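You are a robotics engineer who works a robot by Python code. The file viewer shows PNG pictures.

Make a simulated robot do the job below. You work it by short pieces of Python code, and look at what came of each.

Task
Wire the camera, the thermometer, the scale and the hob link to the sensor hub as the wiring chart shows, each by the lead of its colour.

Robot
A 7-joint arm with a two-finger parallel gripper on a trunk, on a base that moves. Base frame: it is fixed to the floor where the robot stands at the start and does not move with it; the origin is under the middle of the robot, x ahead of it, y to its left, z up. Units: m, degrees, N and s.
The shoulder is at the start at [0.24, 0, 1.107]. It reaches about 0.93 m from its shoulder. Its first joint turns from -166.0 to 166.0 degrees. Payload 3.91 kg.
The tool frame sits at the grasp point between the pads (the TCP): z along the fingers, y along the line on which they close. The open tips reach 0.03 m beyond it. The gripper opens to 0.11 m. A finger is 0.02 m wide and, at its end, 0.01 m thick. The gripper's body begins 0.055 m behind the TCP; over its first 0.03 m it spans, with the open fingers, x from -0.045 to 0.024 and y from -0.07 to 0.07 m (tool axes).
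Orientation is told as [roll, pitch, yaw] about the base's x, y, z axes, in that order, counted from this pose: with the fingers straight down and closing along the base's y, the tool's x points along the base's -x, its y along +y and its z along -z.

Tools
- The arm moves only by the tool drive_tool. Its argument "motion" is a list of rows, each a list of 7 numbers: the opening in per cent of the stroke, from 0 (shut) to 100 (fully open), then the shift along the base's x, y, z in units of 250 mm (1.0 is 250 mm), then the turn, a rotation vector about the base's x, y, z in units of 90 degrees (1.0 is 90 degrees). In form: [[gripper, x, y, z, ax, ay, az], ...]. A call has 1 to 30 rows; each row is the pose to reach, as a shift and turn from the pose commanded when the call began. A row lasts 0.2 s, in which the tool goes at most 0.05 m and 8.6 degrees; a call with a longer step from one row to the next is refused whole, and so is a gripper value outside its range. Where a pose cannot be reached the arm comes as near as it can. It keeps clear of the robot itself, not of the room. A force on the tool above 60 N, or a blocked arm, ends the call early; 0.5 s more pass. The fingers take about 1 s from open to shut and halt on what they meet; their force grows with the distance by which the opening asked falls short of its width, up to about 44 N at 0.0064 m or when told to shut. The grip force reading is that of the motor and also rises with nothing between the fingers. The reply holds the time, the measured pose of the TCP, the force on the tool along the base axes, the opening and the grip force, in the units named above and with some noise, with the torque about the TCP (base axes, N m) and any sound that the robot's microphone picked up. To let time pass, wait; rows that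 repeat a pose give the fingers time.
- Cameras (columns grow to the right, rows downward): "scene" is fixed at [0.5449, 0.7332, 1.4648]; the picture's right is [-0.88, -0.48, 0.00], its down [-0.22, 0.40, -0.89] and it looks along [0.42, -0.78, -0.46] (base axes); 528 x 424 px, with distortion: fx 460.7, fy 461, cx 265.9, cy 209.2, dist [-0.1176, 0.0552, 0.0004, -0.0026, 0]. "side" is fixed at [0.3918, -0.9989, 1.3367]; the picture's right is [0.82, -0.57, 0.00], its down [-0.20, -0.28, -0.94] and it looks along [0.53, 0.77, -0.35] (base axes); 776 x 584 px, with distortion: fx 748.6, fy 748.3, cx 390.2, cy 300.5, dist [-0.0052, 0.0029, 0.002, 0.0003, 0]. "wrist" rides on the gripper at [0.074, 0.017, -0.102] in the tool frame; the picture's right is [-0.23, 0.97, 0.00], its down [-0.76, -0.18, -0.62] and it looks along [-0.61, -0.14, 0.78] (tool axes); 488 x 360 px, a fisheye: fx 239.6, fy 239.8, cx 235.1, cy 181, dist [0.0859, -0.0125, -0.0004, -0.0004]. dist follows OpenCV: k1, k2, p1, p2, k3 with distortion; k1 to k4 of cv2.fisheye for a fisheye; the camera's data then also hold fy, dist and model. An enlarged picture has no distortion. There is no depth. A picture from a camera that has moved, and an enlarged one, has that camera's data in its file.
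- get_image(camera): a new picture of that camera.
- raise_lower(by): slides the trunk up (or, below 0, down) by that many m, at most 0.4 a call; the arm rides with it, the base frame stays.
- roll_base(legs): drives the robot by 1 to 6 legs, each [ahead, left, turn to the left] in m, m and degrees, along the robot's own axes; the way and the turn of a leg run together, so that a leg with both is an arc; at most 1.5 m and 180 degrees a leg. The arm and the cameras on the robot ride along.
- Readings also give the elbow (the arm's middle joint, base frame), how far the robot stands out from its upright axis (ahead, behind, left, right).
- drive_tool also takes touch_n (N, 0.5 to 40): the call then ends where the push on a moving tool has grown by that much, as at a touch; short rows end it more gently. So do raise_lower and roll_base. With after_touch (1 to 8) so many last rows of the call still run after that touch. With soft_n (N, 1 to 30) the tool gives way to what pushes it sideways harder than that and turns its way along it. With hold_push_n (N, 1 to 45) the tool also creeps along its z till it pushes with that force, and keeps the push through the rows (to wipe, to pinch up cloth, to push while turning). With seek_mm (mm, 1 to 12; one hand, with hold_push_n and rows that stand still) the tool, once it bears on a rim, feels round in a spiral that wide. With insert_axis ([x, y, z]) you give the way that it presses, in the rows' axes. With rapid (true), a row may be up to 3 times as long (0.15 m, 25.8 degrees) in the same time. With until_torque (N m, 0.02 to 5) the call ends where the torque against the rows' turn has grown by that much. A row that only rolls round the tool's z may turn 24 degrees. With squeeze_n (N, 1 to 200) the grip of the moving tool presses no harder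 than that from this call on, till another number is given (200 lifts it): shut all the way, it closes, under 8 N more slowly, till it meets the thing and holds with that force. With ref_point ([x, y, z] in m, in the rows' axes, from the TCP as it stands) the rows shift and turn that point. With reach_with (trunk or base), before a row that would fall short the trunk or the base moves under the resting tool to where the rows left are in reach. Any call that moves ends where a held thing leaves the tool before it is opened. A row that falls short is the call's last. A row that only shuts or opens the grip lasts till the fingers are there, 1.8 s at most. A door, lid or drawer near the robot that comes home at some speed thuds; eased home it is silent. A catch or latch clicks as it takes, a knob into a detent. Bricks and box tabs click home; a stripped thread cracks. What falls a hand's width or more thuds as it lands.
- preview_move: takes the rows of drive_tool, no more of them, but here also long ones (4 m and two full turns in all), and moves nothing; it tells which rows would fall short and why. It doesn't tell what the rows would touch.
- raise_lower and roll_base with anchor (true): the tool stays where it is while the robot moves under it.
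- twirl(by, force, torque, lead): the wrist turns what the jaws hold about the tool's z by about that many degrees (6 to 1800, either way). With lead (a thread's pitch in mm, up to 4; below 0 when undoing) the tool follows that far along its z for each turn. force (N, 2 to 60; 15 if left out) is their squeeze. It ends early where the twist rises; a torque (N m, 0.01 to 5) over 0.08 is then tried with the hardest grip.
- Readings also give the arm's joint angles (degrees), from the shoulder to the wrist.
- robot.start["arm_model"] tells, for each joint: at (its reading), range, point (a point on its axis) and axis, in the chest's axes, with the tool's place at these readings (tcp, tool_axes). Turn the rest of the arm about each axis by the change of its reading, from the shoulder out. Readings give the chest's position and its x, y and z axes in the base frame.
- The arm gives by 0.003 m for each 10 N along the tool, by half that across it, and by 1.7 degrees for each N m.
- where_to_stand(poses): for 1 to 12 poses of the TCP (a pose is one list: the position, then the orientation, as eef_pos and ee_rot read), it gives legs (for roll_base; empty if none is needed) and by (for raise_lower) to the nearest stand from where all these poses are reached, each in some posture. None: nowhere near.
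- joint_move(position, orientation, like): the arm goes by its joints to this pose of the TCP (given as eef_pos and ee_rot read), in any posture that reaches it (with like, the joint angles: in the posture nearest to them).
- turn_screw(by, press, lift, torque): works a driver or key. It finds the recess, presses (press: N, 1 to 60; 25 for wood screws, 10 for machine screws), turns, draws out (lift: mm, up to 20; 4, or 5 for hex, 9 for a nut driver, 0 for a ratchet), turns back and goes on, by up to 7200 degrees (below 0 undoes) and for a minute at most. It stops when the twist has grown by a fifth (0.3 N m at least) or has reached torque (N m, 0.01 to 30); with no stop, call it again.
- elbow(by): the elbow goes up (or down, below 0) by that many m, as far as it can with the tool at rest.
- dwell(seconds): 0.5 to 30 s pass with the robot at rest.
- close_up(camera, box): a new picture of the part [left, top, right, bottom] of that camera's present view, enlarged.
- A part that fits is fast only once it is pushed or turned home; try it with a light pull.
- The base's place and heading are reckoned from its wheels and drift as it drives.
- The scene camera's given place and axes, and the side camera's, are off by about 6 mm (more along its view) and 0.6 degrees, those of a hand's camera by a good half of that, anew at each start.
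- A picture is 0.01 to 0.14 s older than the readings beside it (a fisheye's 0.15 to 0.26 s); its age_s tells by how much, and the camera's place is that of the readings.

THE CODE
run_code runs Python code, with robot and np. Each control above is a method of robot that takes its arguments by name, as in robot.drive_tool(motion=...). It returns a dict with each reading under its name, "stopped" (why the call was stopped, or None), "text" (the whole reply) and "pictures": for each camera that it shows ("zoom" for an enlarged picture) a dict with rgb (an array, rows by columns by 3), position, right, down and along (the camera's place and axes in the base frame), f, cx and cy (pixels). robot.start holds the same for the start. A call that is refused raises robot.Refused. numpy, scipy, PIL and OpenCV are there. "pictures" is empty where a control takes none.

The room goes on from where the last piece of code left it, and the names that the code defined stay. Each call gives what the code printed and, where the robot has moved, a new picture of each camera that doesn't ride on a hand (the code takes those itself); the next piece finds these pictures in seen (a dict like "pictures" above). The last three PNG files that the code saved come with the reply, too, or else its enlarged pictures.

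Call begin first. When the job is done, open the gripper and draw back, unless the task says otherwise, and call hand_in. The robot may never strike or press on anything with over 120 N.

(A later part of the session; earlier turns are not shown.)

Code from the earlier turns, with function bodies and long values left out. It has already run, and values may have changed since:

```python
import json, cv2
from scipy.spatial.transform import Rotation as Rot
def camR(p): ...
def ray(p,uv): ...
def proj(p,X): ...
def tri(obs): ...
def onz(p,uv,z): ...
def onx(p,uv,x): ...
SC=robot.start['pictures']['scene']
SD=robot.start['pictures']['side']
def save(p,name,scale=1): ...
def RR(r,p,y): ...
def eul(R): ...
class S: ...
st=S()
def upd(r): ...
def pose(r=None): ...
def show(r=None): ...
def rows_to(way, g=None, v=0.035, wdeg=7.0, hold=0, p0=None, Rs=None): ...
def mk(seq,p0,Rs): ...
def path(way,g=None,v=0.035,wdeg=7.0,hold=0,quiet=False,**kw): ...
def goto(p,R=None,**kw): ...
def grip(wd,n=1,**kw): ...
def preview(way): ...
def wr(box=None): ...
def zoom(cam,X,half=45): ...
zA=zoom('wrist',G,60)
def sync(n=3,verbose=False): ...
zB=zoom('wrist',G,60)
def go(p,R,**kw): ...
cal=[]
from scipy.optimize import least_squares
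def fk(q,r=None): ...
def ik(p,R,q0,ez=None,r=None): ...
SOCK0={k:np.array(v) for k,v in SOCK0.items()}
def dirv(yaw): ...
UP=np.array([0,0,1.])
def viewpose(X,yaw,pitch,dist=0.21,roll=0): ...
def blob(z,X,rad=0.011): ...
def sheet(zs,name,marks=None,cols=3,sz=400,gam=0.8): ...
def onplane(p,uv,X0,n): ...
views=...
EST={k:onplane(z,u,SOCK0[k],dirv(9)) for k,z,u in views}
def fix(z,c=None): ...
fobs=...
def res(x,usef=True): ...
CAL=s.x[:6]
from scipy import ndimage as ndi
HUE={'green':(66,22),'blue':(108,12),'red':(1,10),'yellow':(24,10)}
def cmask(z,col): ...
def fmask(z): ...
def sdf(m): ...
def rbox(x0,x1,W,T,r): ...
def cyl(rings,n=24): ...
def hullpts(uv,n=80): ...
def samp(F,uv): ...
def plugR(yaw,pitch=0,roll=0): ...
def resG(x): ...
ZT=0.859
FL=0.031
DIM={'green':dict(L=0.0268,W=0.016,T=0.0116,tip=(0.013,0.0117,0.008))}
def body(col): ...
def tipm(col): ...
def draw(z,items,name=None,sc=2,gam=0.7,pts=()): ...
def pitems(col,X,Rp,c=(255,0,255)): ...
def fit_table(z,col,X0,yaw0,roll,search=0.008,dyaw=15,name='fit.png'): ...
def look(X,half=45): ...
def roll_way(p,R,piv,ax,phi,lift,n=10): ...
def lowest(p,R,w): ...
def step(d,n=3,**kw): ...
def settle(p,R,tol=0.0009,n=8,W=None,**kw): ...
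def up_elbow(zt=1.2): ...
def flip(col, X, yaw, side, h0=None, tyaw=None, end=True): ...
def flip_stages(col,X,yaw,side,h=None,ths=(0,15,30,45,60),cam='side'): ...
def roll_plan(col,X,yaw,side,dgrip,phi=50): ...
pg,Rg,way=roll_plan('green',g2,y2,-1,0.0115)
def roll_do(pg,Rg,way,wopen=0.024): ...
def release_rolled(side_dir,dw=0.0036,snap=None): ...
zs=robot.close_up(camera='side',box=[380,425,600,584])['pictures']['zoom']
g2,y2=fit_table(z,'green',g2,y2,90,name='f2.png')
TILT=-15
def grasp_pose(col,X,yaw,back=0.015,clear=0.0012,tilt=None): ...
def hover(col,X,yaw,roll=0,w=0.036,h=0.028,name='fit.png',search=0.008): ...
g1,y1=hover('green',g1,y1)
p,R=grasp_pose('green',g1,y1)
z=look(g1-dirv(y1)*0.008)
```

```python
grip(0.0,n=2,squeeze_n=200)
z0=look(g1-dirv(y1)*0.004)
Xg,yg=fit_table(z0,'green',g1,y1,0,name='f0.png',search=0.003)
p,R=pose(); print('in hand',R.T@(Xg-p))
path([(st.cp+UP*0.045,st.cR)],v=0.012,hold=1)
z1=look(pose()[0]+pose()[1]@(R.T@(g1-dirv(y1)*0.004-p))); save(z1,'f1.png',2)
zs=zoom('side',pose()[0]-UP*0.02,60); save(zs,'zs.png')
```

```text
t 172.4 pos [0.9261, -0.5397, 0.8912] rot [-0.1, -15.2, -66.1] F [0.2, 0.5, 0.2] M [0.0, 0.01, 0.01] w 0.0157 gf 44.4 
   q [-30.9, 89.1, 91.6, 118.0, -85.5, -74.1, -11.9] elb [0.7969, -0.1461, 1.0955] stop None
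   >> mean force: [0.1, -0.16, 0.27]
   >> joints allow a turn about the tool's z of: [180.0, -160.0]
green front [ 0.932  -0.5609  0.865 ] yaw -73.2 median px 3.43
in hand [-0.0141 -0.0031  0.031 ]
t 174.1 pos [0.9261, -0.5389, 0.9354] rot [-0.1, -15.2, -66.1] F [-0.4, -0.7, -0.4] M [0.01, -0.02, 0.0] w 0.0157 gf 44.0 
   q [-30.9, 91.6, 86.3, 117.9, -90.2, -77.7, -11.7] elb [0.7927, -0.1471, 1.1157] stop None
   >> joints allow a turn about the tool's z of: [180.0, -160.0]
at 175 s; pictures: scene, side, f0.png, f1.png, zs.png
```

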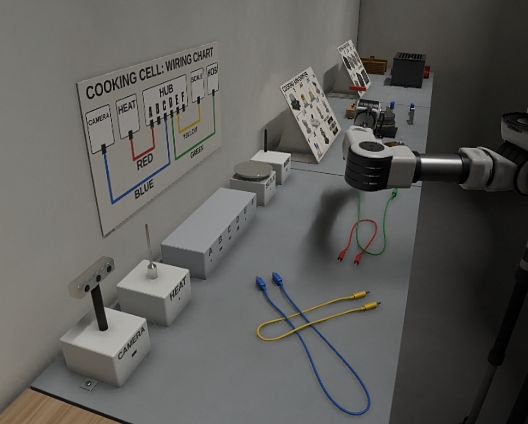

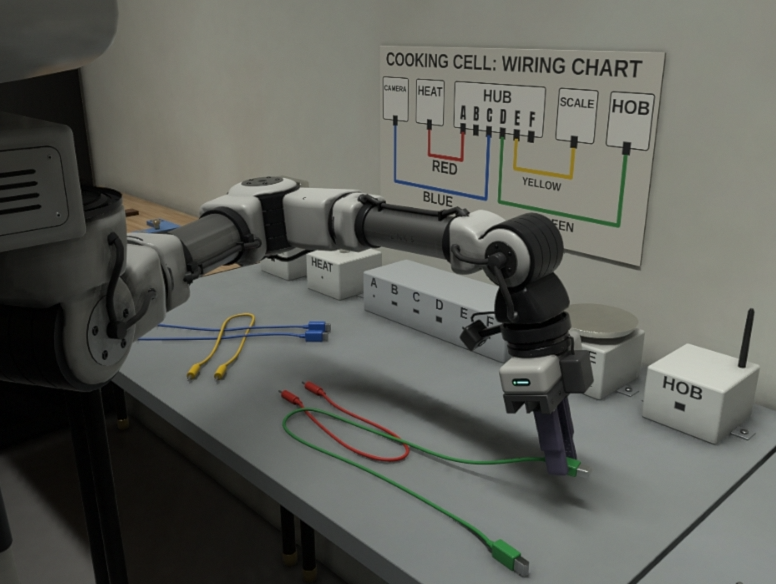

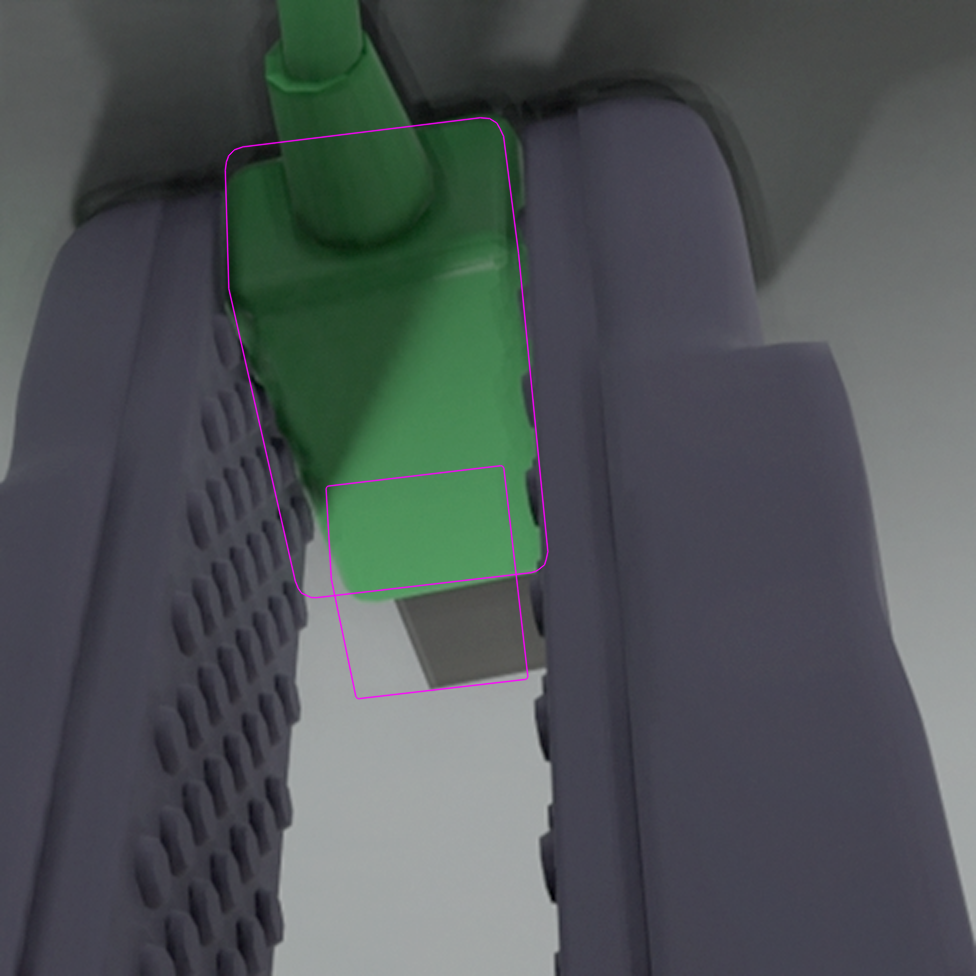

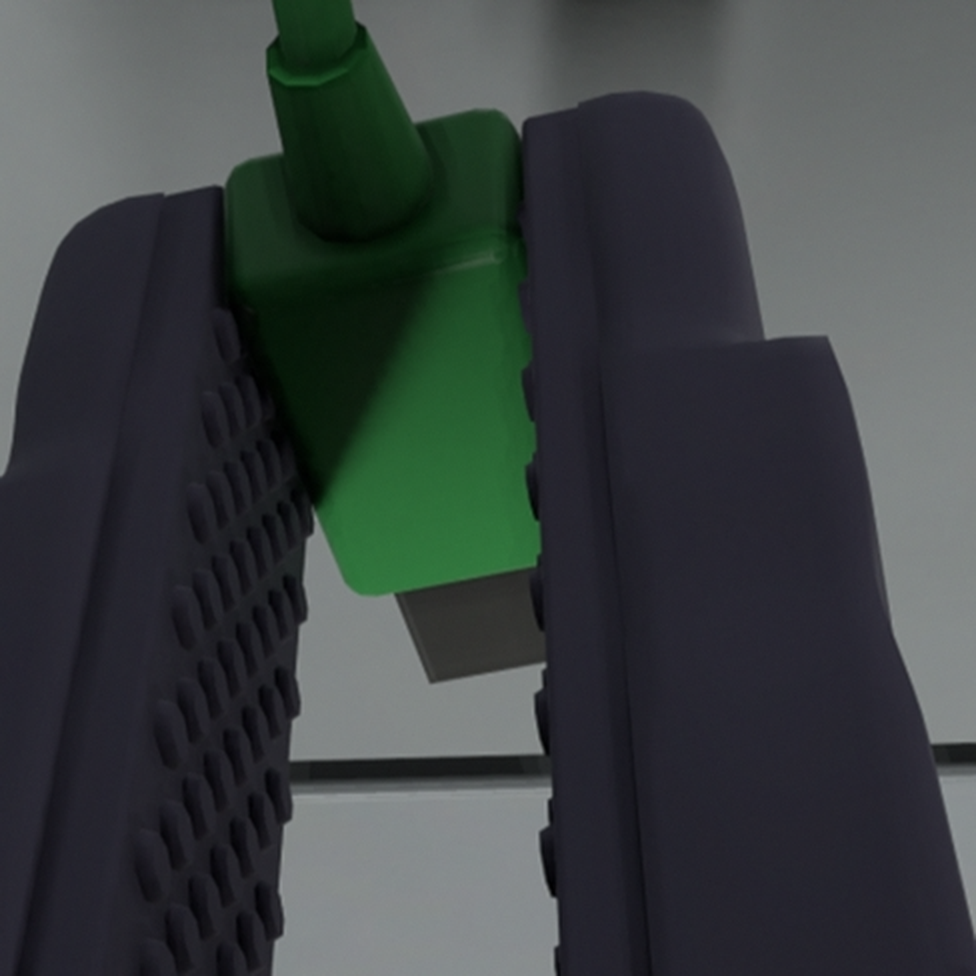

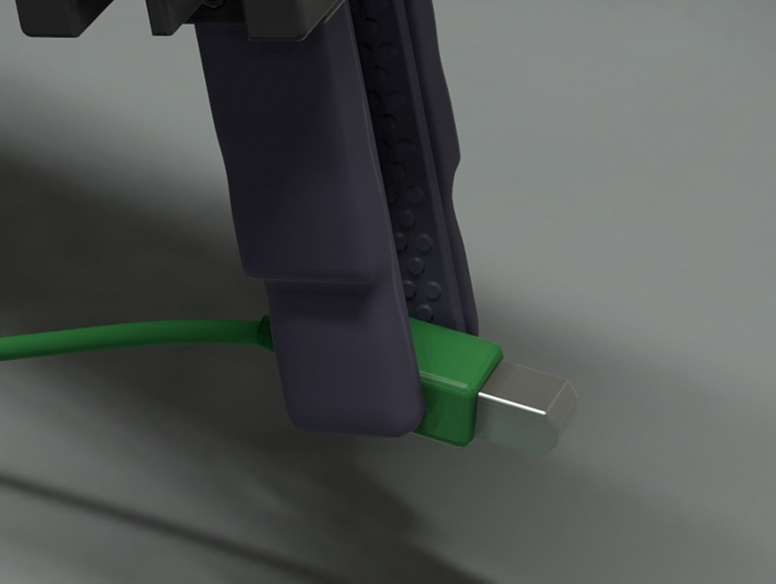

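```python
def fit_hand(z,col,Xt0,tilt,name='h.png',free_pitch=False):
    # plug frame in the tool frame: centred, square to the pads
    F=sdf(cmask(z,col)); fm=ndi.binary_dilation(fmask(z),iterations=3).astype(float); B=body(col)
    p,R=z['tp'],z['tR']
    def Rt(t): return RR(0,t,0).T
    A=Rt(tilt)
    def mod(x):
        X=Xt0+A[:,0]*x[0]+A[:,1]*x[1]+A[:,2]*x[2]; return X,Rt(tilt+x[3]*1000)
    def f(x,wt=None):
        X,Rp=mod(x); u,_=hullpts(proj(z,(B@Rp.T+X)@R.T+p),120)
        if wt is None: return u
        return np.r_[samp(F,u)*wt,x[1]/0.0002,x[2]/0.00005,x[3]*1000/(3 if free_pitch else 0.05)]
    x=np.zeros(4)
    for fs in (6,2,1,1):
        wt=1-samp(fm,f(x)); s=least_squares(f,x,args=(wt,),x_scale=0.001,loss='cauchy',f_scale=fs); x=s.x
    X,Rp=mod(x); print('in hand',X,'shift',x*1000)
    if name: draw(z,pitems(col,p+R@X,R@Rp),name)
    return X,Rp
DIM['green'].update(W=0.0165)
p,R=z0['tp'],z0['tR']
X=np.array([0.9355,-0.5605,0.8911-0.8915+ZT+0.006]); Xt=R.T@(X-p); Xt[1]=0
st.Xt,st.Rt=fit_hand(z1,'green',Xt,-15.2)
HY=9.0
SOCK={'D':np.array([1.0993,-0.1151,0.8962])}
def tool_for(col,Xtip,yaw=None,pitch=0):
    Rp=plugR(HY if yaw is None else yaw,pitch); R=Rp@st.Rt.T
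    return Xtip-Rp[:,0]*DIM[col]['tip'][0]-R@st.Xt,R
def plug_now(col,r=None):
    p,R=pose(r); Rp=R@st.Rt; X=p+R@st.Xt; return X,Rp,X+Rp[:,0]*DIM[col]['tip'][0]
up_elbow(1.2)
pD,RD=tool_for('green',SOCK['D']-dirv(HY)*0.03)
path([([0.95,-0.50,0.99],RR(0,-15,-40)),([0.99,-0.36,1.0],RR(0,-15,-5)),([1.0,-0.18,0.98],RD),(pD,RD)],v=0.02,wdeg=5,hold=2)
z=look(SOCK['D']-dirv(HY)*0.015,45); X,Rp,T=plug_now('green'); draw(z,pitems('green',X,Rp),'w.png',pts=[SOCK['D']])
zs=zoom('side',T,60); save(zs,'zs.png')
```

```text
in hand [-0.0151  0.0003  0.0317] shift [ 0.0269  0.2827 -0.0329 -0.0088]
elbow [0.7873, -0.1543, 1.193] [-30.8, 104.7, 93.9, 117.8, -98.7, -64.9, -10.6] None
t 182.1 pos [1.0338, -0.1248, 0.9209] rot [0.0, -15.2, 8.9] F [1.3, -0.8, -0.2] M [-0.02, -0.02, -0.01] w 0.0157 gf 44.0 
   q [-62.7, 98.1, 95.4, 96.4, -88.9, -71.1, -34.1] elb [0.6395, -0.0203, 1.1527] stop None
   >> mean force: [-0.28, -0.31, 0.12]
   >> joints allow a turn about the tool's z of: [200.0, -130.0]
at 183 s; pictures: scene, side, h.png, w.png, zs.png
```

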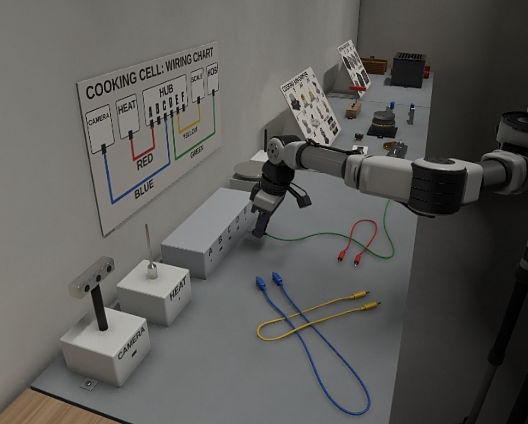

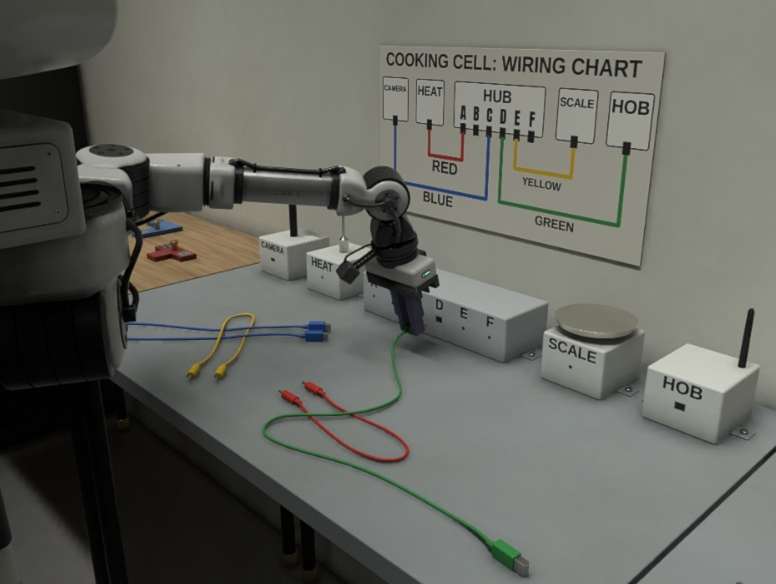

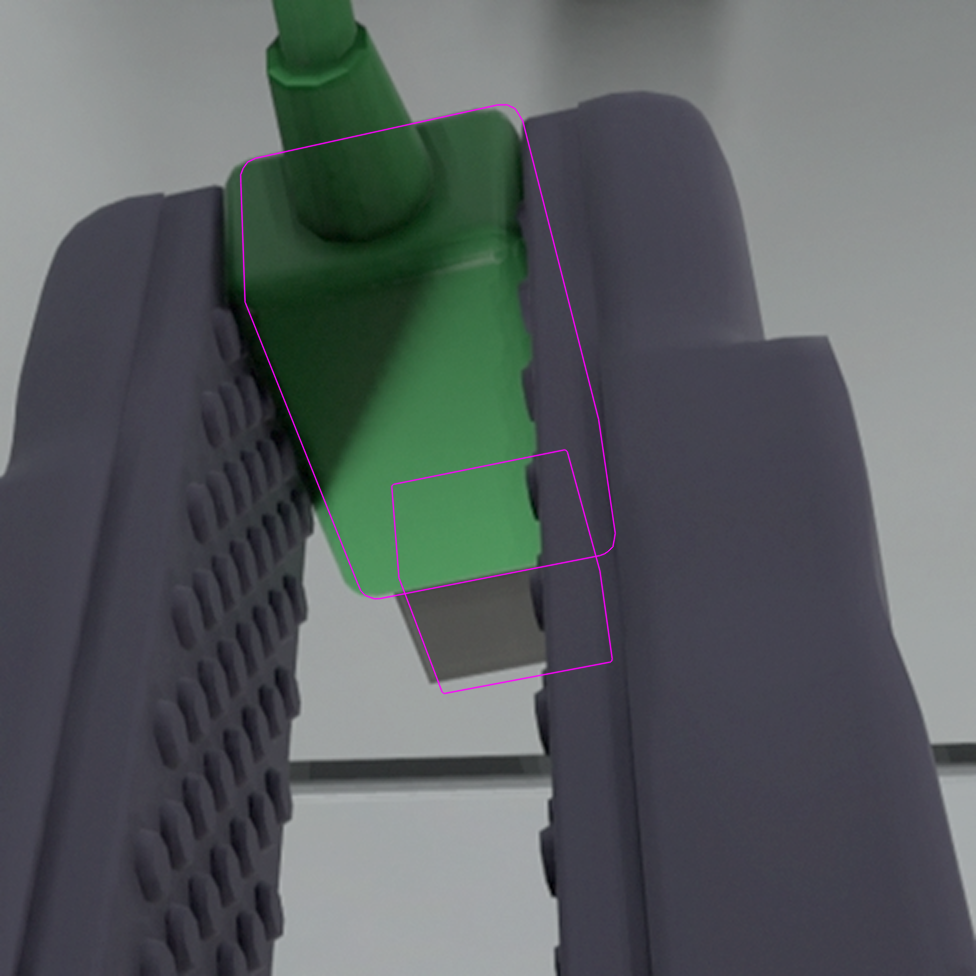

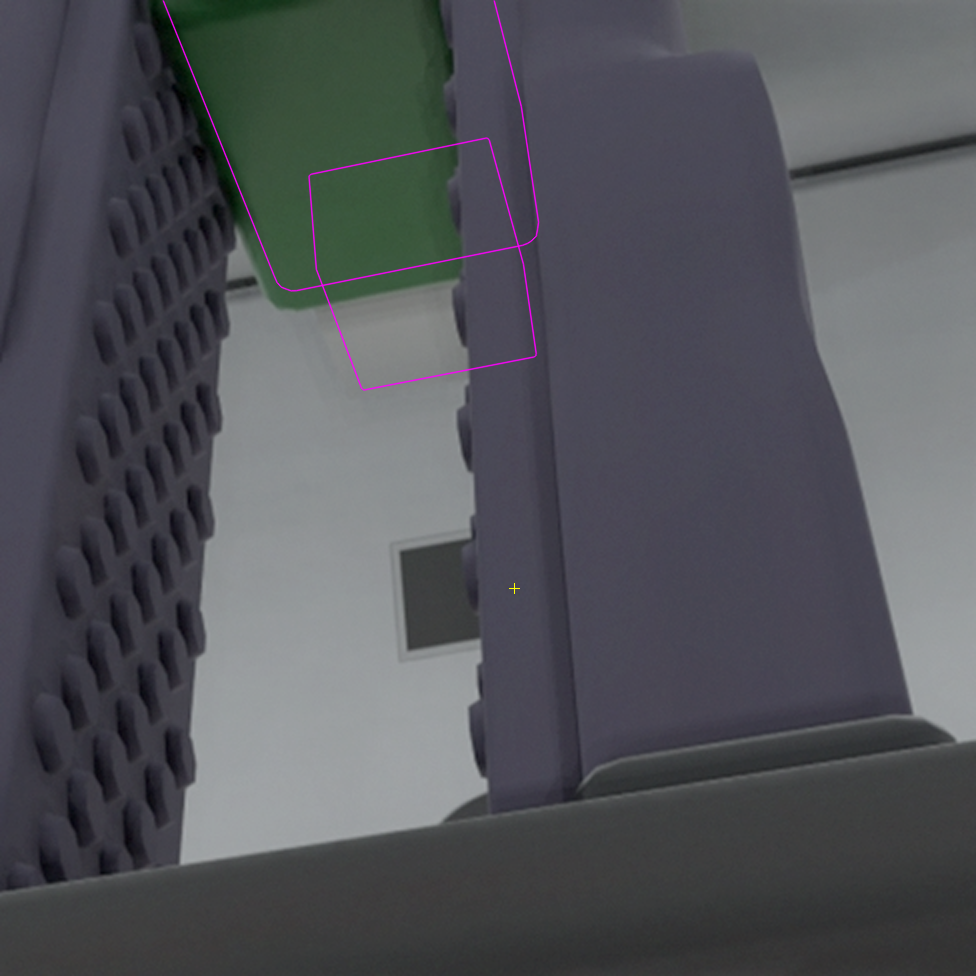

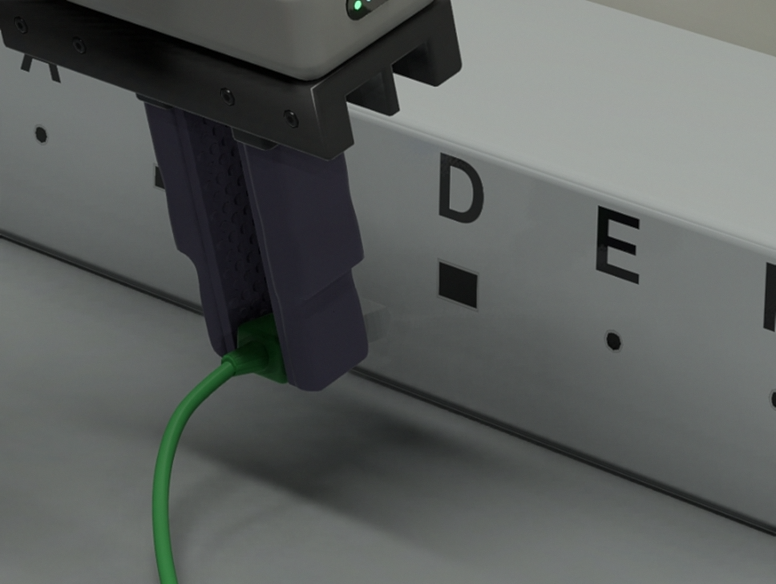

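```python
X,Rp,T=plug_now('green')
z2=look(X-Rp[:,0]*0.004)
for zz in (z1,z2):
    print(zz['cx'],zz['cy'],zz['f'],zz['tR'].T@(zz['position']-zz['tp']),camR(zz)@zz['tR'])
def fing(z,w): return [z['tp']+z['tR']@np.array([sx*0.00986,sy*(w/2+0.00149),0.032]) for sx in(1,-1) for sy in(1,-1)]
a=draw(z1,pitems('green',z1['tp']+z1['tR']@st.Xt,z1['tR']@st.Rt),pts=fing(z1,0.0157),sc=1.6,gam=0.55)
b=draw(z2,pitems('green',X,Rp),pts=fing(z2,0.0157),sc=1.6,gam=0.55)
save(np.hstack([a,b]),'s.png')
zs=zoom('scene',T,40); save(zs,'zs.png',1.8)
```

```text
222.4 349.9 1270.9 [ 0.0757  0.0171 -0.1029] [[-0.2259  0.9741 -0.0129]
 [-0.759  -0.1843 -0.6245]
 [-0.6107 -0.1313  0.7809]]
227.9 371.5 1269.3 [ 0.0721  0.0168 -0.1012] [[-0.2294  0.9732 -0.0132]
 [-0.7598 -0.1875 -0.6225]
 [-0.6084 -0.1328  0.7825]]
at 183 s; pictures: scene, side, s.png, zs.png
```

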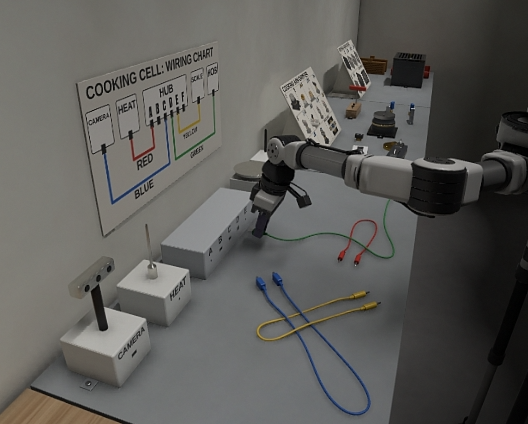

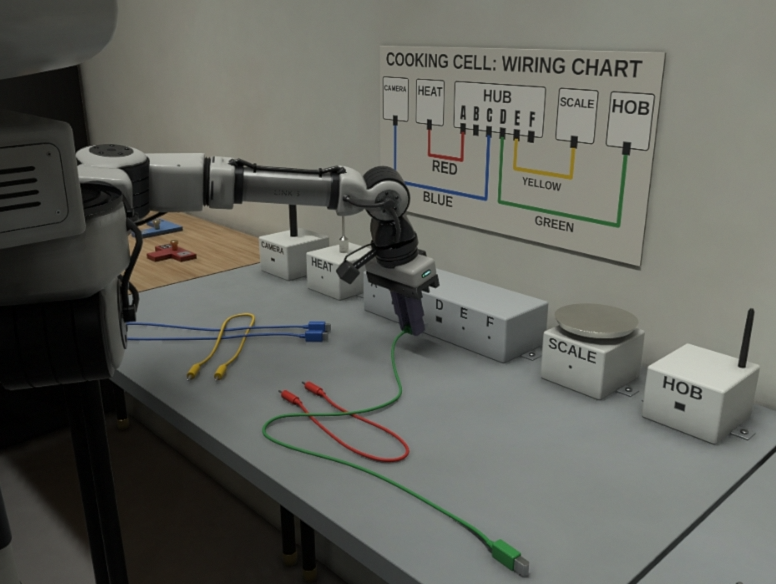

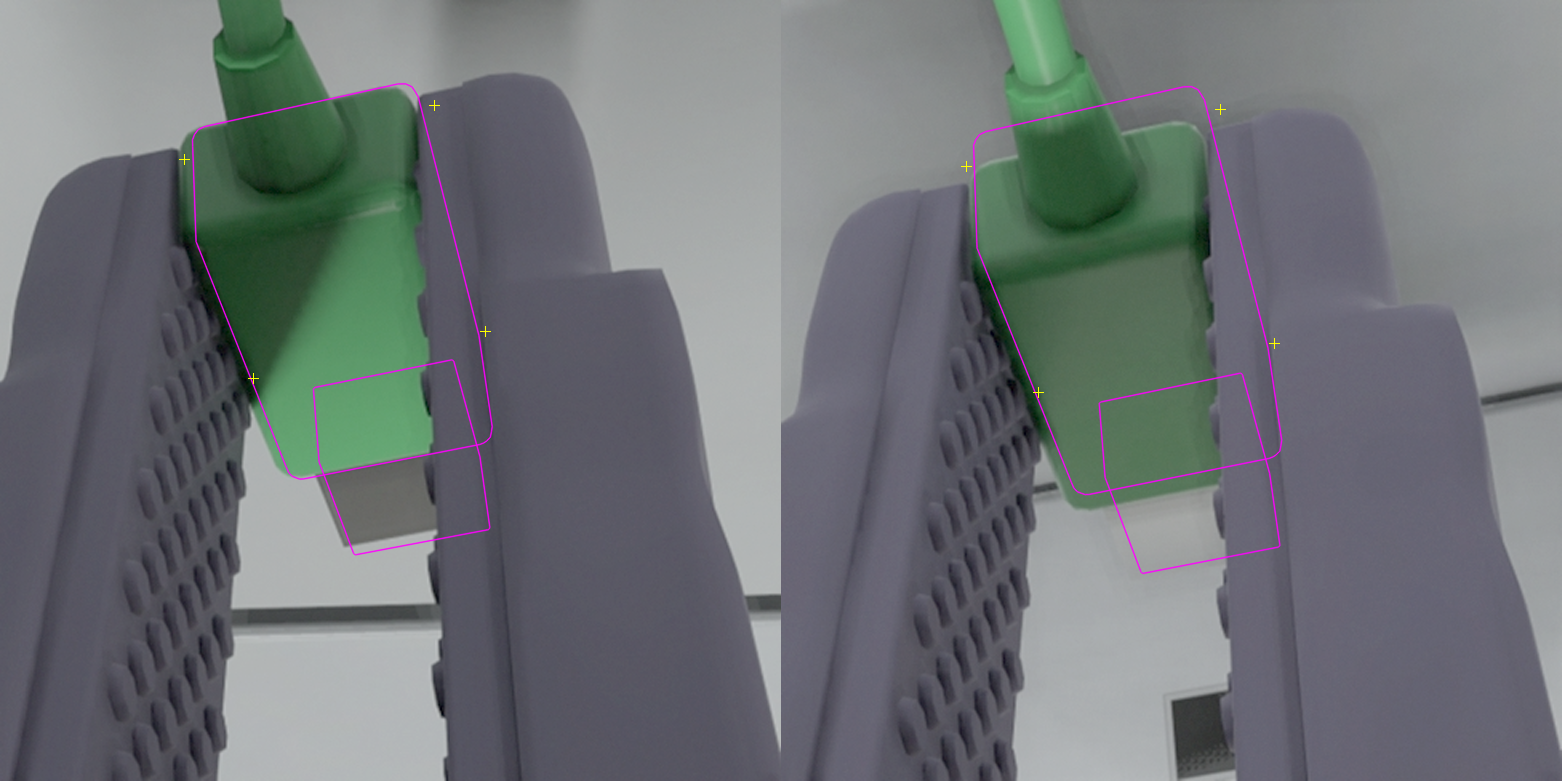

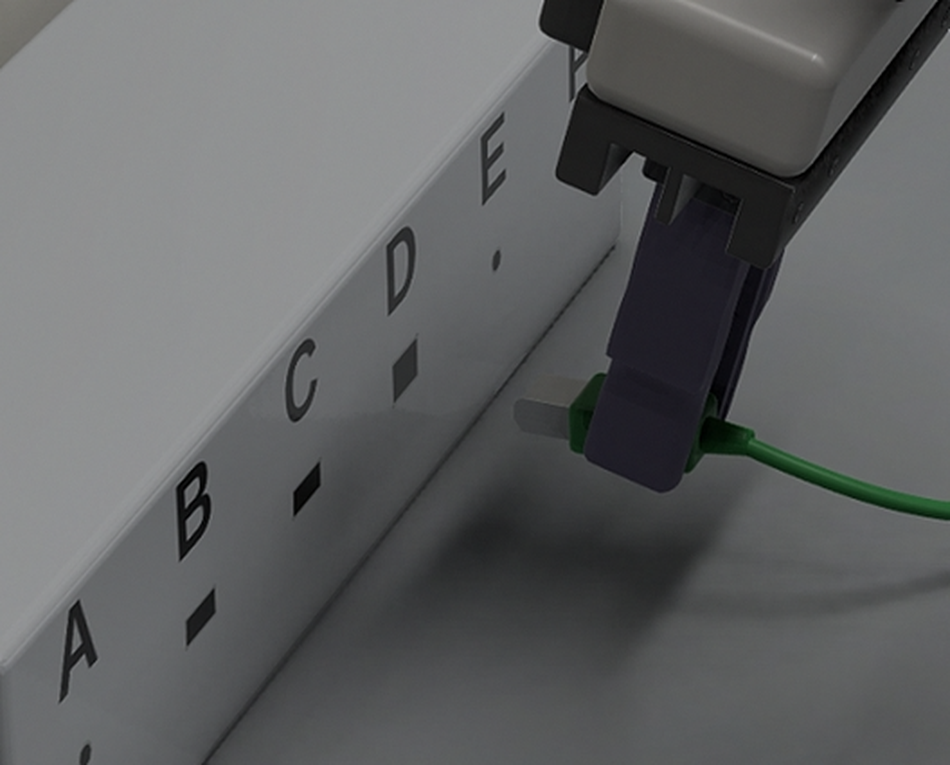

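```python
raw=[zA,zB,cal[0],cal[2]]+[v[1] for v in views[1::3]]
def unfix(z):
    Rn=camR(z); Rc=Rot.from_rotvec(CAL[3:6]).as_matrix().T@Rn
    z2=dict(z); z2['position']=z['position']-Rc.T@CAL[:3]; z2['right'],z2['down'],z2['along']=Rc; z2['fixed']=False; return z2
raw+=[unfix(z1),unfix(z2)]
s0=dict(robot.start['pictures']['wrist']); s0['tp'],s0['tR']=pose(robot.start); raw.append(s0)
N0=np.array([[-0.23,0.97,0],[-0.76,-0.18,-0.62],[-0.61,-0.14,0.78]]); U,_,Vt=np.linalg.svd(N0); N0=U@Vt
A=[];b=[];A2=[];b2=[]
for z in raw:
    d=z['position']-z['tp']; Rt=camR(z)@z['tR']
    rv=Rot.from_matrix(Rt.T@N0).as_rotvec()
    print(eul(z['tR']).round(1),(z['tR'].T@d*1000).round(2),np.degrees(rv).round(2))
    A.append(np.c_[z['tR'],np.eye(3)]); b.append(d); b2.append(z['tR']@rv)
A=np.vstack(A)
x=np.linalg.lstsq(A,np.concatenate(b),rcond=None)[0]; print(x*1000,((A@x-np.concatenate(b))*1000).round(2))
x2=np.linalg.lstsq(A,np.concatenate(b2),rcond=None)[0]; print(np.degrees(x2),np.degrees(A@x2-np.concatenate(b2)).round(2))
```

```text
[ 0.3  0.2 15.1] [  73.09   18.5  -101.45] [ 0.23  0.07 -0.1 ]
[ -0.2  -0.3 104.8] [  72.94   15.95 -102.24] [-0.11  0.02 -0.08]
[ -0.2  -0.1 -69.1] [  74.5    18.53 -102.3 ] [-0.02  0.04 -0.11]
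[ -0.2  -0.1 -69.1] [  74.5    18.53 -102.3 ] [-0.02  0.04 -0.11]
[  0.4 -19.8   8.7] [  74.61   18.04 -101.67] [ 0.32  0.12 -0.13]
[ -0.3 -20.1 -24.7] [  74.86   19.09 -101.08] [ 0.12  0.12 -0.11]
[-0.2  0.3  8.7] [  72.36   18.83 -102.89] [ 0.18 -0.13 -0.1 ]
[  0.  -15.3  45.1] [  70.58   17.98 -102.04] [ 0.06  0.2  -0.17]
[ -0.2 -35.1   9.4] [  72.73   18.18 -101.9 ] [ 0.33  0.01 -0.09]
[ -0.1 -19.8   8.9] [  74.28   17.76 -101.28] [ 0.06 -0.01 -0.18]
[ -0.1 -15.2 -66.1] [  75.86   18.17 -102.82] [ 0.11 -0.03 -0.18]
[  0.  -15.2   8.9] [  72.22   17.9  -101.07] [0.06 0.1  0.03]
[0. 0. 0.] [  73.2   19.2 -103.3] [ 0.09  0.07 -0.12]
[  73.8511   17.001  -103.2575    0.8779    1.6186   -1.1277] [ 0.54 -0.03  0.67  0.1   0.46 -0.12 -0.31  0.47 -0.16 -0.31  0.47 -0.16  1.22  0.6   0.62  0.19 -0.35  1.28 -0.31 -0.41 -0.74 -0.88 -1.54 -0.82 -0.61  0.19
 -0.66  0.73  0.83  0.88  0.55 -0.52 -0.17 -1.11  0.4   0.55  0.23 -0.58 -1.17]
[ 0.0121  0.0492 -0.373  -0.0632  0.0005 -0.2825] [ 0.15  0.04 -0.01 -0.06 -0.12  0.01 -0.07  0.04 -0.02 -0.07  0.04 -0.02  0.15 -0.04  0.05 -0.08 -0.06  0.    0.08  0.2  -0.01  0.03 -0.11 -0.07  0.03  0.06
  0.13 -0.09  0.06 -0.09  0.03 -0.   -0.07 -0.11 -0.06  0.12  0.02 -0.02 -0.03]
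at 183 s; pictures: none, as the robot has not moved
```

```python
uv=proj(fix(wr()),SOCK['D']); box=[int(uv[0])-25,int(uv[1])-18,int(uv[0])+15,int(uv[1])+12]
def trk():
    upd(robot.dwell(seconds=0.5)); z=wr(box); return z
zz0=trk(); save(zz0,'t.png')
def corner(z):
    g=cv2.GaussianBlur(z['rgb'].astype(np.float32).mean(2),(0,0),1.5); return g
g0=corner(zz0)
u0=proj(fix(zz0),SOCK['D']+dirv(HY-90)*0.008).astype(int); print(u0,g0.shape)
tm=g0[u0[1]-90:u0[1]+90,u0[0]-50:u0[0]+25]
lat=dirv(HY+90); p0=pose()[0]; c0=zz0['position']; cmd=np.zeros(3)
for d in [UP*0.0002,UP*0.0002,UP*0.0002,UP*0.001,-UP*0.001,-UP*0.0006,-lat*0.0005,-lat*0.0005,lat*0.0005,lat*0.0005]:
    r=upd(robot.drive_tool(motion=[[st.g]+list(d/0.25)+[0,0,0]]*3)); st.cp=st.cp+d; cmd+=d
    z=trk(); m=cv2.matchTemplate(corner(z),tm,cv2.TM_CCOEFF_NORMED); iy,ix=np.unravel_index(m.argmax(),m.shape)
    du=np.array([ix-(u0[0]-50),iy-(u0[1]-90)])
    Xs=SOCK['D']+dirv(HY-90)*0.008
    real=Xs-onplane(fix(zz0),proj(fix(zz0),Xs)+du,Xs,dirv(HY))
    f=lambda v:np.round([v@dirv(HY)*1000,v@lat*1000,v[2]*1000],2)
    print('cmd',f(cmd),'tcp',f(pose()[0]-p0),'cam',f(z['position']-c0),'seen',f(real),round(float(m.max()),3))
```

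```text
[213 279] (488, 488)
cmd [0.  0.  0.2] tcp [ 0.37 -0.87  0.4 ] cam [ 0.12 -0.53  1.8 ] seen [-0.    0.02  1.02] 0.999
cmd [0.  0.  0.4] tcp [ 0.37 -0.87  0.4 ] cam [ 0.12 -0.53  1.8 ] seen [-0.   -0.08  0.99] 0.999
cmd [0.  0.  0.6] tcp [ 0.37 -0.87  0.3 ] cam [ 0.12 -0.53  1.8 ] seen [-0.   -0.08  0.99] 0.999
cmd [0.  0.  1.6] tcp [-0.61  0.6   3.3 ] cam [-1.42  1.24  4.  ] seen [0.   0.37 2.11] 0.998
cmd [0.  0.  0.6] tcp [-0.11 -0.08  2.4 ] cam [-3.04  1.29  2.  ] seen [0.   0.36 0.96] 0.998
cmd [0. 0. 0.] tcp [ 0.83 -0.54  0.9 ] cam [1.07 1.65 2.8 ] seen [0.   0.75 1.55] 0.999
cmd [-0.  -0.5  0. ] tcp [-1.37  0.93  1.9 ] cam [-1.94  0.51  2.7 ] seen [0.   0.25 0.94] 0.998
cmd [-0. -1.  0.] tcp [-0.74 -0.19  2.1 ] cam [-2.1  -0.48  3.  ] seen [ 0.   -0.63  1.  ] 0.999
cmd [-0.  -0.5  0. ] tcp [-1.36  1.02  1.2 ] cam [-1.11  1.29  0.9 ] seen [-0.    0.26  0.81] 0.999
cmd [0. 0. 0.] tcp [0.28 0.46 3.1 ] cam [-0.12  0.53  2.4 ] seen [-0.    0.66  1.28] 0.999
at 196 s; pictures: scene, side, t.png
```

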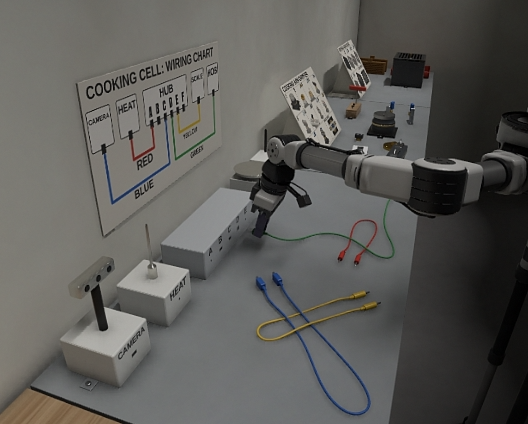

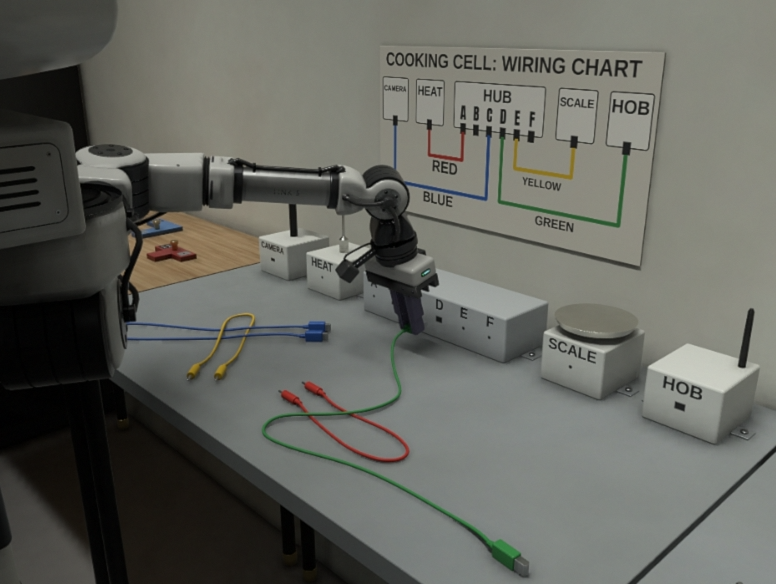

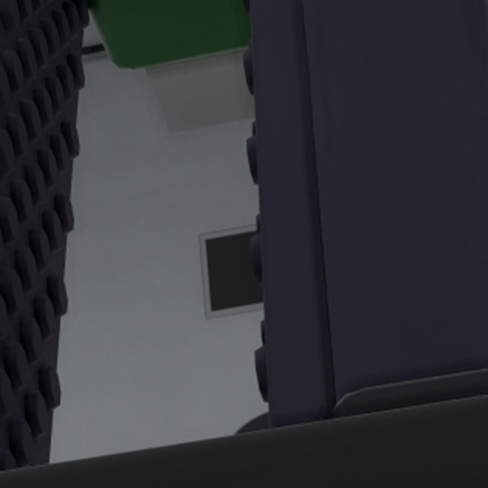

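```python
Rm=Rot.from_matrix(np.array([camR(z)@z['tR'] for z in raw])).mean().as_matrix()
cm=np.array([0.074,0.017,-0.102])
def place(z,p,R,c=None):
    c=HE if c is None else c
    z2=dict(z); z2['position']=p+R@(cm+c[:3]); Rn=Rot.from_rotvec(c[3:6]).as_matrix()@Rm@R.T
    z2['right'],z2['down'],z2['along']=Rn; z2['fixed']=True; z2['tp'],z2['tR']=p,R; return z2
def avgpose(z):
    R2=camR(z).T@Rm; R=Rot.from_matrix(np.array([R2,z['tR']])).mean().as_matrix()
    return (z['tp']+z['position']-R2@cm)/2,R
def res(x):
    c=x[:6]; P=dict(zip('DEF',x[6:15].reshape(3,3))); out=[]
    for i,(k,z,u) in enumerate(views):
        p,R=avgpose(z); j=i//3
        zz=place(z,p+x[18+6*j:21+6*j],Rot.from_rotvec(x[21+6*j:24+6*j]).as_matrix()@R,c)
        out+=list((proj(zz,P[k])-u)/z['f']*np.linalg.norm(P[k]-z['position'])*1000/0.15)
    for z,sx,sy,u in fobs:
        X=np.array([sx*(0.01+x[17]),sy*(z['w']/2+x[15]),0.03+x[16]])
        out+=list((proj(place(z,np.zeros(3),np.eye(3),c),X)-((np.array(u)+0.5)/2-0.5))/z['f']*0.152*1000/0.15)
    out+=list(c[:3]/0.003)+list(c[3:]/0.006)+[x[15]/0.002,x[16]/0.0004,x[17]/0.0005]
    for j in range(6): out+=list(x[18+6*j:21+6*j]/0.0008)+list(x[21+6*j:24+6*j]/0.002)
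    return np.array(out)
x0=np.r_[np.zeros(6),np.concatenate([EST[k] for k in 'DEF']),np.zeros(39)]
s=least_squares(res,x0,x_scale=0.001)
print(s.x[:3]*1000,np.degrees(s.x[3:6]),s.x[6:15].reshape(3,3),s.x[15:18]*1000)
print(np.sqrt(np.diag(np.linalg.inv(s.jac.T@s.jac)))[:18]*1000); print(s.fun[:52].round(1)); print((s.x[18:].reshape(6,6)*1000).round(1))
HE=s.x[:6].copy(); FG=s.x[15:18].copy(); HUBP=s.x[6:15].reshape(3,3).copy()
d=HUBP[0]-HUBP[2]; print('face normal yaw',np.degrees(np.arctan2(d[1],d[0]))-90,np.linalg.norm(d)/2)
a=draw(place(z1,np.zeros(3),np.eye(3)),[],pts=[np.array([sx*(0.01+FG[2]),sy*(0.0157/2+FG[0]),0.03+FG[1]]) for sx in(1,-1) for sy in(1,-1)],name='s.png')
```

```text
[-1.2977  1.8191 -0.0974] [-0.0425 -0.063  -0.0122] [[ 1.0986 -0.1159  0.8969]
 [ 1.107  -0.1674  0.8967]
 [ 1.1154 -0.2188  0.8966]] [ 1.2022 -0.0216 -0.2355]
[0.5912 0.5254 0.8084 3.3192 3.4042 2.4984 0.8792 0.618  0.9867 0.8799 0.5755 0.9688 0.9153 0.6304 0.9945 0.1103 0.3926 0.094 ]
[-0.1 -0.2  0.2 -0.  -0.1  0.1  0.3  0.1  0.2  0.1 -0.5 -0.1 -0.1 -0.3 -0.3  0.1  0.4  0.3  0.  -0.2  0.  -0.2  0.   0.4 -0.1  0.1  0.3  0.1 -0.1 -0.3  0.2
  0.3 -0.1 -0.1 -0.  -0.2  0.1 -0.3  0.1  0.  -0.3 -0.5 -0.2  0.7 -0.2  0.1  0.2 -0.1 -0.1 -0.5  0.5  0.5]
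[[-0.2 -0.5 -0.2 -0.6  0.1 -0.1]
 [ 0.2  0.   0.7  0.1 -0.6 -0.8]
 [ 0.4 -0.4 -0.  -0.7 -0.4  0.7]
 [-0.3  0.4 -0.2 -0.3  0.3  1. ]
 [-0.1  0.3 -0.3  0.5  0.4 -0.1]
 [-0.   0.2  0.   0.7  0.1 -0.3]]
face normal yaw 9.283855588462274 0.052107456588580355
at 196 s; pictures: s.png
```

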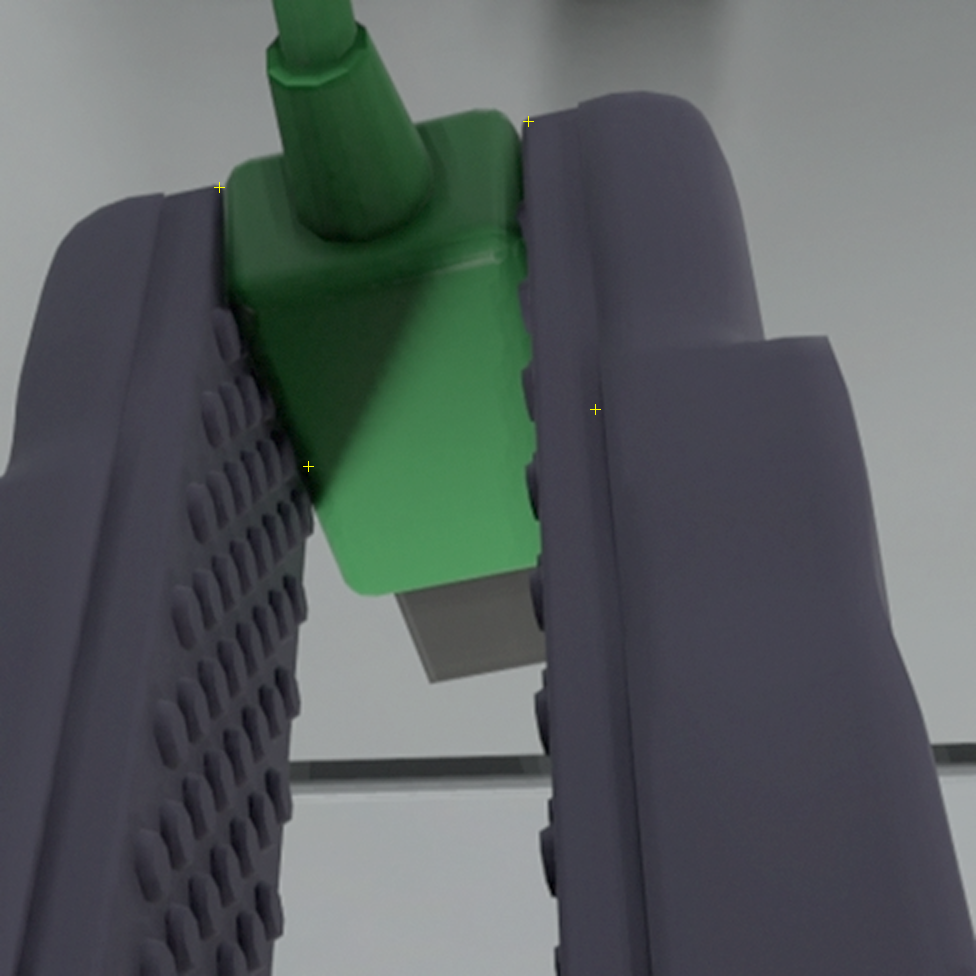

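```python
FL=0.030; ZT=0.860; HY=9.3; st.k=0.15
NRM=dirv(HY); LAT=dirv(HY+90)
def path(way,g=None,v=0.035,wdeg=7.0,hold=0,quiet=False,k=None,**kw):
    seq=rows_to(way,g,v,wdeg,hold); k=st.k if k is None else k
    while seq:
        ch,seq=seq[:30],seq[30:]
        p0,Rs=st.cp.copy(),st.cR.copy()
        r=upd(robot.drive_tool(motion=mk(ch,p0,Rs),**kw)); st.g=ch[-1][2]
        p,R=pose(r); short='out of reach' in r['text']
        if 'hold_push_n' in kw or short or (not r['stopped'] and np.linalg.norm(p-ch[-1][0])>0.012):
            st.cp,st.cR=p,R
            if short or not quiet: print('!! ended off the aim by',p-ch[-1][0],r['text'].split('\n')[-2:])
            break
        if r['stopped']:
            best=None; a,Ra=p0,Rs
            for b,Rb,_ in ch:
                d=b-a; t=0 if d@d<1e-14 else np.clip((p-a)@d/(d@d),0,1); x=a+t*d
                Rx=Rot.from_rotvec(Rot.from_matrix(Rb@Ra.T).as_rotvec()*t).as_matrix()@Ra
                c=np.linalg.norm(x-p)+0.1*Rot.from_matrix(Rx@R.T).magnitude()
                if best is None or c<best[0]: best=(c,x,Rx)
                a,Ra=b,Rb
            st.cp,st.cR=(best[1],best[2]) if best[0]<0.004 else (p,R)
            break
        st.cp,st.cR=ch[-1][0].copy(),ch[-1][1]
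        if k and np.linalg.norm(st.cp-p0)>0.003 and np.linalg.norm(r['force'])<3:
            st.cp=st.cp+k*(p-st.cp); st.cR=Rot.from_rotvec(k*Rot.from_matrix(R@st.cR.T).as_rotvec()).as_matrix()@st.cR
    if not quiet: show(r)
    return r
def go(p,R,**kw):
    r=path([(p,R)],hold=2,quiet=True,**kw)
    if r['stopped']: show()
    return r
def wr(box=None):
    if box is None: p=robot.get_image(camera='wrist')['pictures']['wrist']
    else: p=robot.close_up(camera='wrist',box=[int(b) for b in box])['pictures']['zoom']
    return place(p,st.cp.copy(),st.cR.copy())
W0=robot.start['pictures']['wrist']
def zoom(cam,X,half=45):
    if cam=='wrist': base=place(W0,st.cp,st.cR); W,H=488,360
    else: base={'scene':SC,'side':SD}[cam]; H,W=base['rgb'].shape[:2]
    uv=proj(base,X); hy=half*H/W
    cx=min(max(uv[0],half),W-half); cy=min(max(uv[1],hy),H-hy)
    box=[int(round(x)) for x in (cx-half,cy-hy,cx+half,cy+hy)]
    if cam=='wrist': return wr(box)
    return robot.close_up(camera=cam,box=box)['pictures']['zoom']
def look(X,half=45):
    upd(robot.dwell(seconds=0.5)); return zoom('wrist',X,half)
def plug_now(col):
    Rp=st.cR@st.Rt; X=st.cp+st.cR@st.Xt; return X,Rp,X+Rp[:,0]*DIM[col]['tip'][0]
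def outline(shape,n=80):
    if len(shape)==1:
        a=np.linspace(0,2*np.pi,n,endpoint=False); return np.c_[np.cos(a),np.sin(a)]*shape[0]/2
    t=np.linspace(-0.8,0.8,n//4); w,h=shape[0]/2,shape[1]/2; o=np.ones_like(t)
    return np.r_[np.c_[t*w,o*h],np.c_[t*w,-o*h],np.c_[o*w,t*h],np.c_[-o*w,t*h]]
def fit_sock(z,X0,shape,free=False,search=0.004,occ=None,name=None):
    g=cv2.GaussianBlur(z['rgb'].astype(np.float32).mean(2),(0,0),0.8)
    fm=ndi.binary_dilation(fmask(z)|sum(cmask(z,c) for c in HUE).astype(bool),iterations=4).astype(float)
    if occ is not None: fm=np.maximum(fm,occ)
    def pts(x,grow=0):
        sh=[s+x[2+i]+grow for i,s in enumerate(shape)] if free else [s+grow for s in shape]
        o=outline(sh)+x[:2]; return proj(z,X0+o[:,:1]*LAT+o[:,1:]*UP)
    def score(x,e):
        a,b=pts(x,e),pts(x,-e); wt=(1-samp(fm,a))*(1-samp(fm,b))
        return ((samp(g,a)-samp(g,b))*wt).mean()
    ex=np.zeros(len(shape) if free else 0)
    gs=np.arange(-search,search+1e-9,0.0004)
    x=max((np.r_[a,b,ex] for a in gs for b in gs),key=lambda x:score(x,0.0012))
    from scipy.optimize import minimize
    for e in (0.0008,0.0003):
        x=minimize(lambda y:-score(y/1000,e),x*1000,method='Nelder-Mead',options=dict(xatol=0.005,fatol=1e-3,initial_simplex=x*1000+np.r_[np.zeros((1,len(x))),0.2*np.eye(len(x))])).x/1000
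    X=X0+x[0]*LAT+x[1]*UP
    return X,x,score(x,0.0003)
def sitems(X,shape,c=(0,255,255)):
    if len(shape)==1: o=outline(shape)
    else: o=np.array([[a*shape[0]/2,b*shape[1]/2] for a in(-1,1) for b in(-1,1)])
    return [(X+o[:,:1]*LAT+o[:,1:]*UP,c)]
for i in (0,12):
    k,z,u=views[i]; zz=place(z,*avgpose(z)); print('D',fit_sock(zz,HUBP[0],(0.0125,0.0088),free=True))
    k,z,u=views[i+1]; zz=place(z,*avgpose(z)); print('E',fit_sock(zz,HUBP[1],(0.004,),free=True))
print(st.cp,pose()[0])
```

```text
D (array([ 1.0986, -0.1155,  0.8973]), array([0.0004, 0.0004, 0.0005, 0.0002]), np.float64(41.781699895858765))
E (array([ 1.1069, -0.1669,  0.8971]), array([0.0005, 0.0004, 0.0005]), np.float64(35.20705480575562))
D (array([ 1.0987, -0.1163,  0.8973]), array([-0.0004,  0.0004,  0.0005,  0.0002]), np.float64(40.645054292678836))
E (array([ 1.107 , -0.1678,  0.8971]), array([-0.0003,  0.0004,  0.0005]), np.float64(38.69830613136291))
[ 1.0343 -0.1257  0.9228] [ 1.0339 -0.1244  0.9242]
at 196 s; pictures: none, as the robot has not moved
```

```python
SH={'green':(0.013,0.009),'yellow':(0.0045,),'red':(0.0045,)}
DIM['green'].update(W=0.017,tip=(0.0125,0.012,0.008))
def hand0(col,back=0.015,clear=0.0,tilt=None):
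    tilt=TILT if tilt is None else tilt
    d=DIM[col]; h=(d['D'] if 'D' in d else d['T'])/2
    R=RR(0,tilt,0); tipc=np.array([-back,0,clear+0.01*np.sin(np.radians(abs(tilt)))])
    return R.T@(np.array([0,0,h])-(tipc-R[:,2]*FL))
X,Rp,T=plug_now('green'); z=look(X-Rp[:,0]*0.004)
st.Xt,st.Rt=fit_hand(z,'green',hand0('green'),-15.1)
SOCK['D']=HUBP[0]+UP*0.0003
p,R=tool_for('green',SOCK['D']-NRM*0.006); go(p,R,v=0.008,touch_n=3)
def check(col,key,cams=('side','scene'),search=0.004):
    z=look(SOCK[key]-NRM*0.003,28); X,Rp,T=plug_now(col)
    occ=np.zeros(z['rgb'].shape[:2],np.uint8)
    _,h=hullpts(proj(z,tipm(col)@Rp.T+X)); cv2.fillPoly(occ,[h.astype(np.int32)],1)
    occ=ndi.binary_dilation(occ,iterations=6).astype(float)
    Xs,x,sc=fit_sock(z,SOCK[key],SH[col],occ=occ,search=search)
    d=Xs-T; print('socket - tip: ahead %.1f left %.2f up %.2f mm (score %.0f)'%(d@NRM*1000,d@LAT*1000,d[2]*1000,sc))
    ims=[draw(z,pitems(col,X,Rp)+sitems(Xs,SH[col]),sc=1.5,gam=0.6)]
    out={}
    for c in cams:
        zz=zoom(c,SOCK0[key]-NRM*0.008,30 if c=='side' else 20); out[c]=zz
        im=cv2.resize((255*(zz['rgb']/255.)**0.6).astype(np.uint8),None,fx=732/zz['rgb'].shape[0],fy=732/zz['rgb'].shape[0],interpolation=cv2.INTER_CUBIC); m=(im.shape[1]-732)//2
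        ims.append(im[:732,m:m+732])
    save(np.hstack(ims),'chk.png'); st.chk=(z,out)
    return Xs,d
Xs,d=check('green','D')
```

```text
in hand [-0.0193 -0.0003  0.0361] shift [ 5.19   -0.2954 -4.3396  0.0034]
socket - tip: ahead 6.1 left -1.31 up -0.66 mm (score 12)
at 198 s; pictures: scene, side, h.png
```

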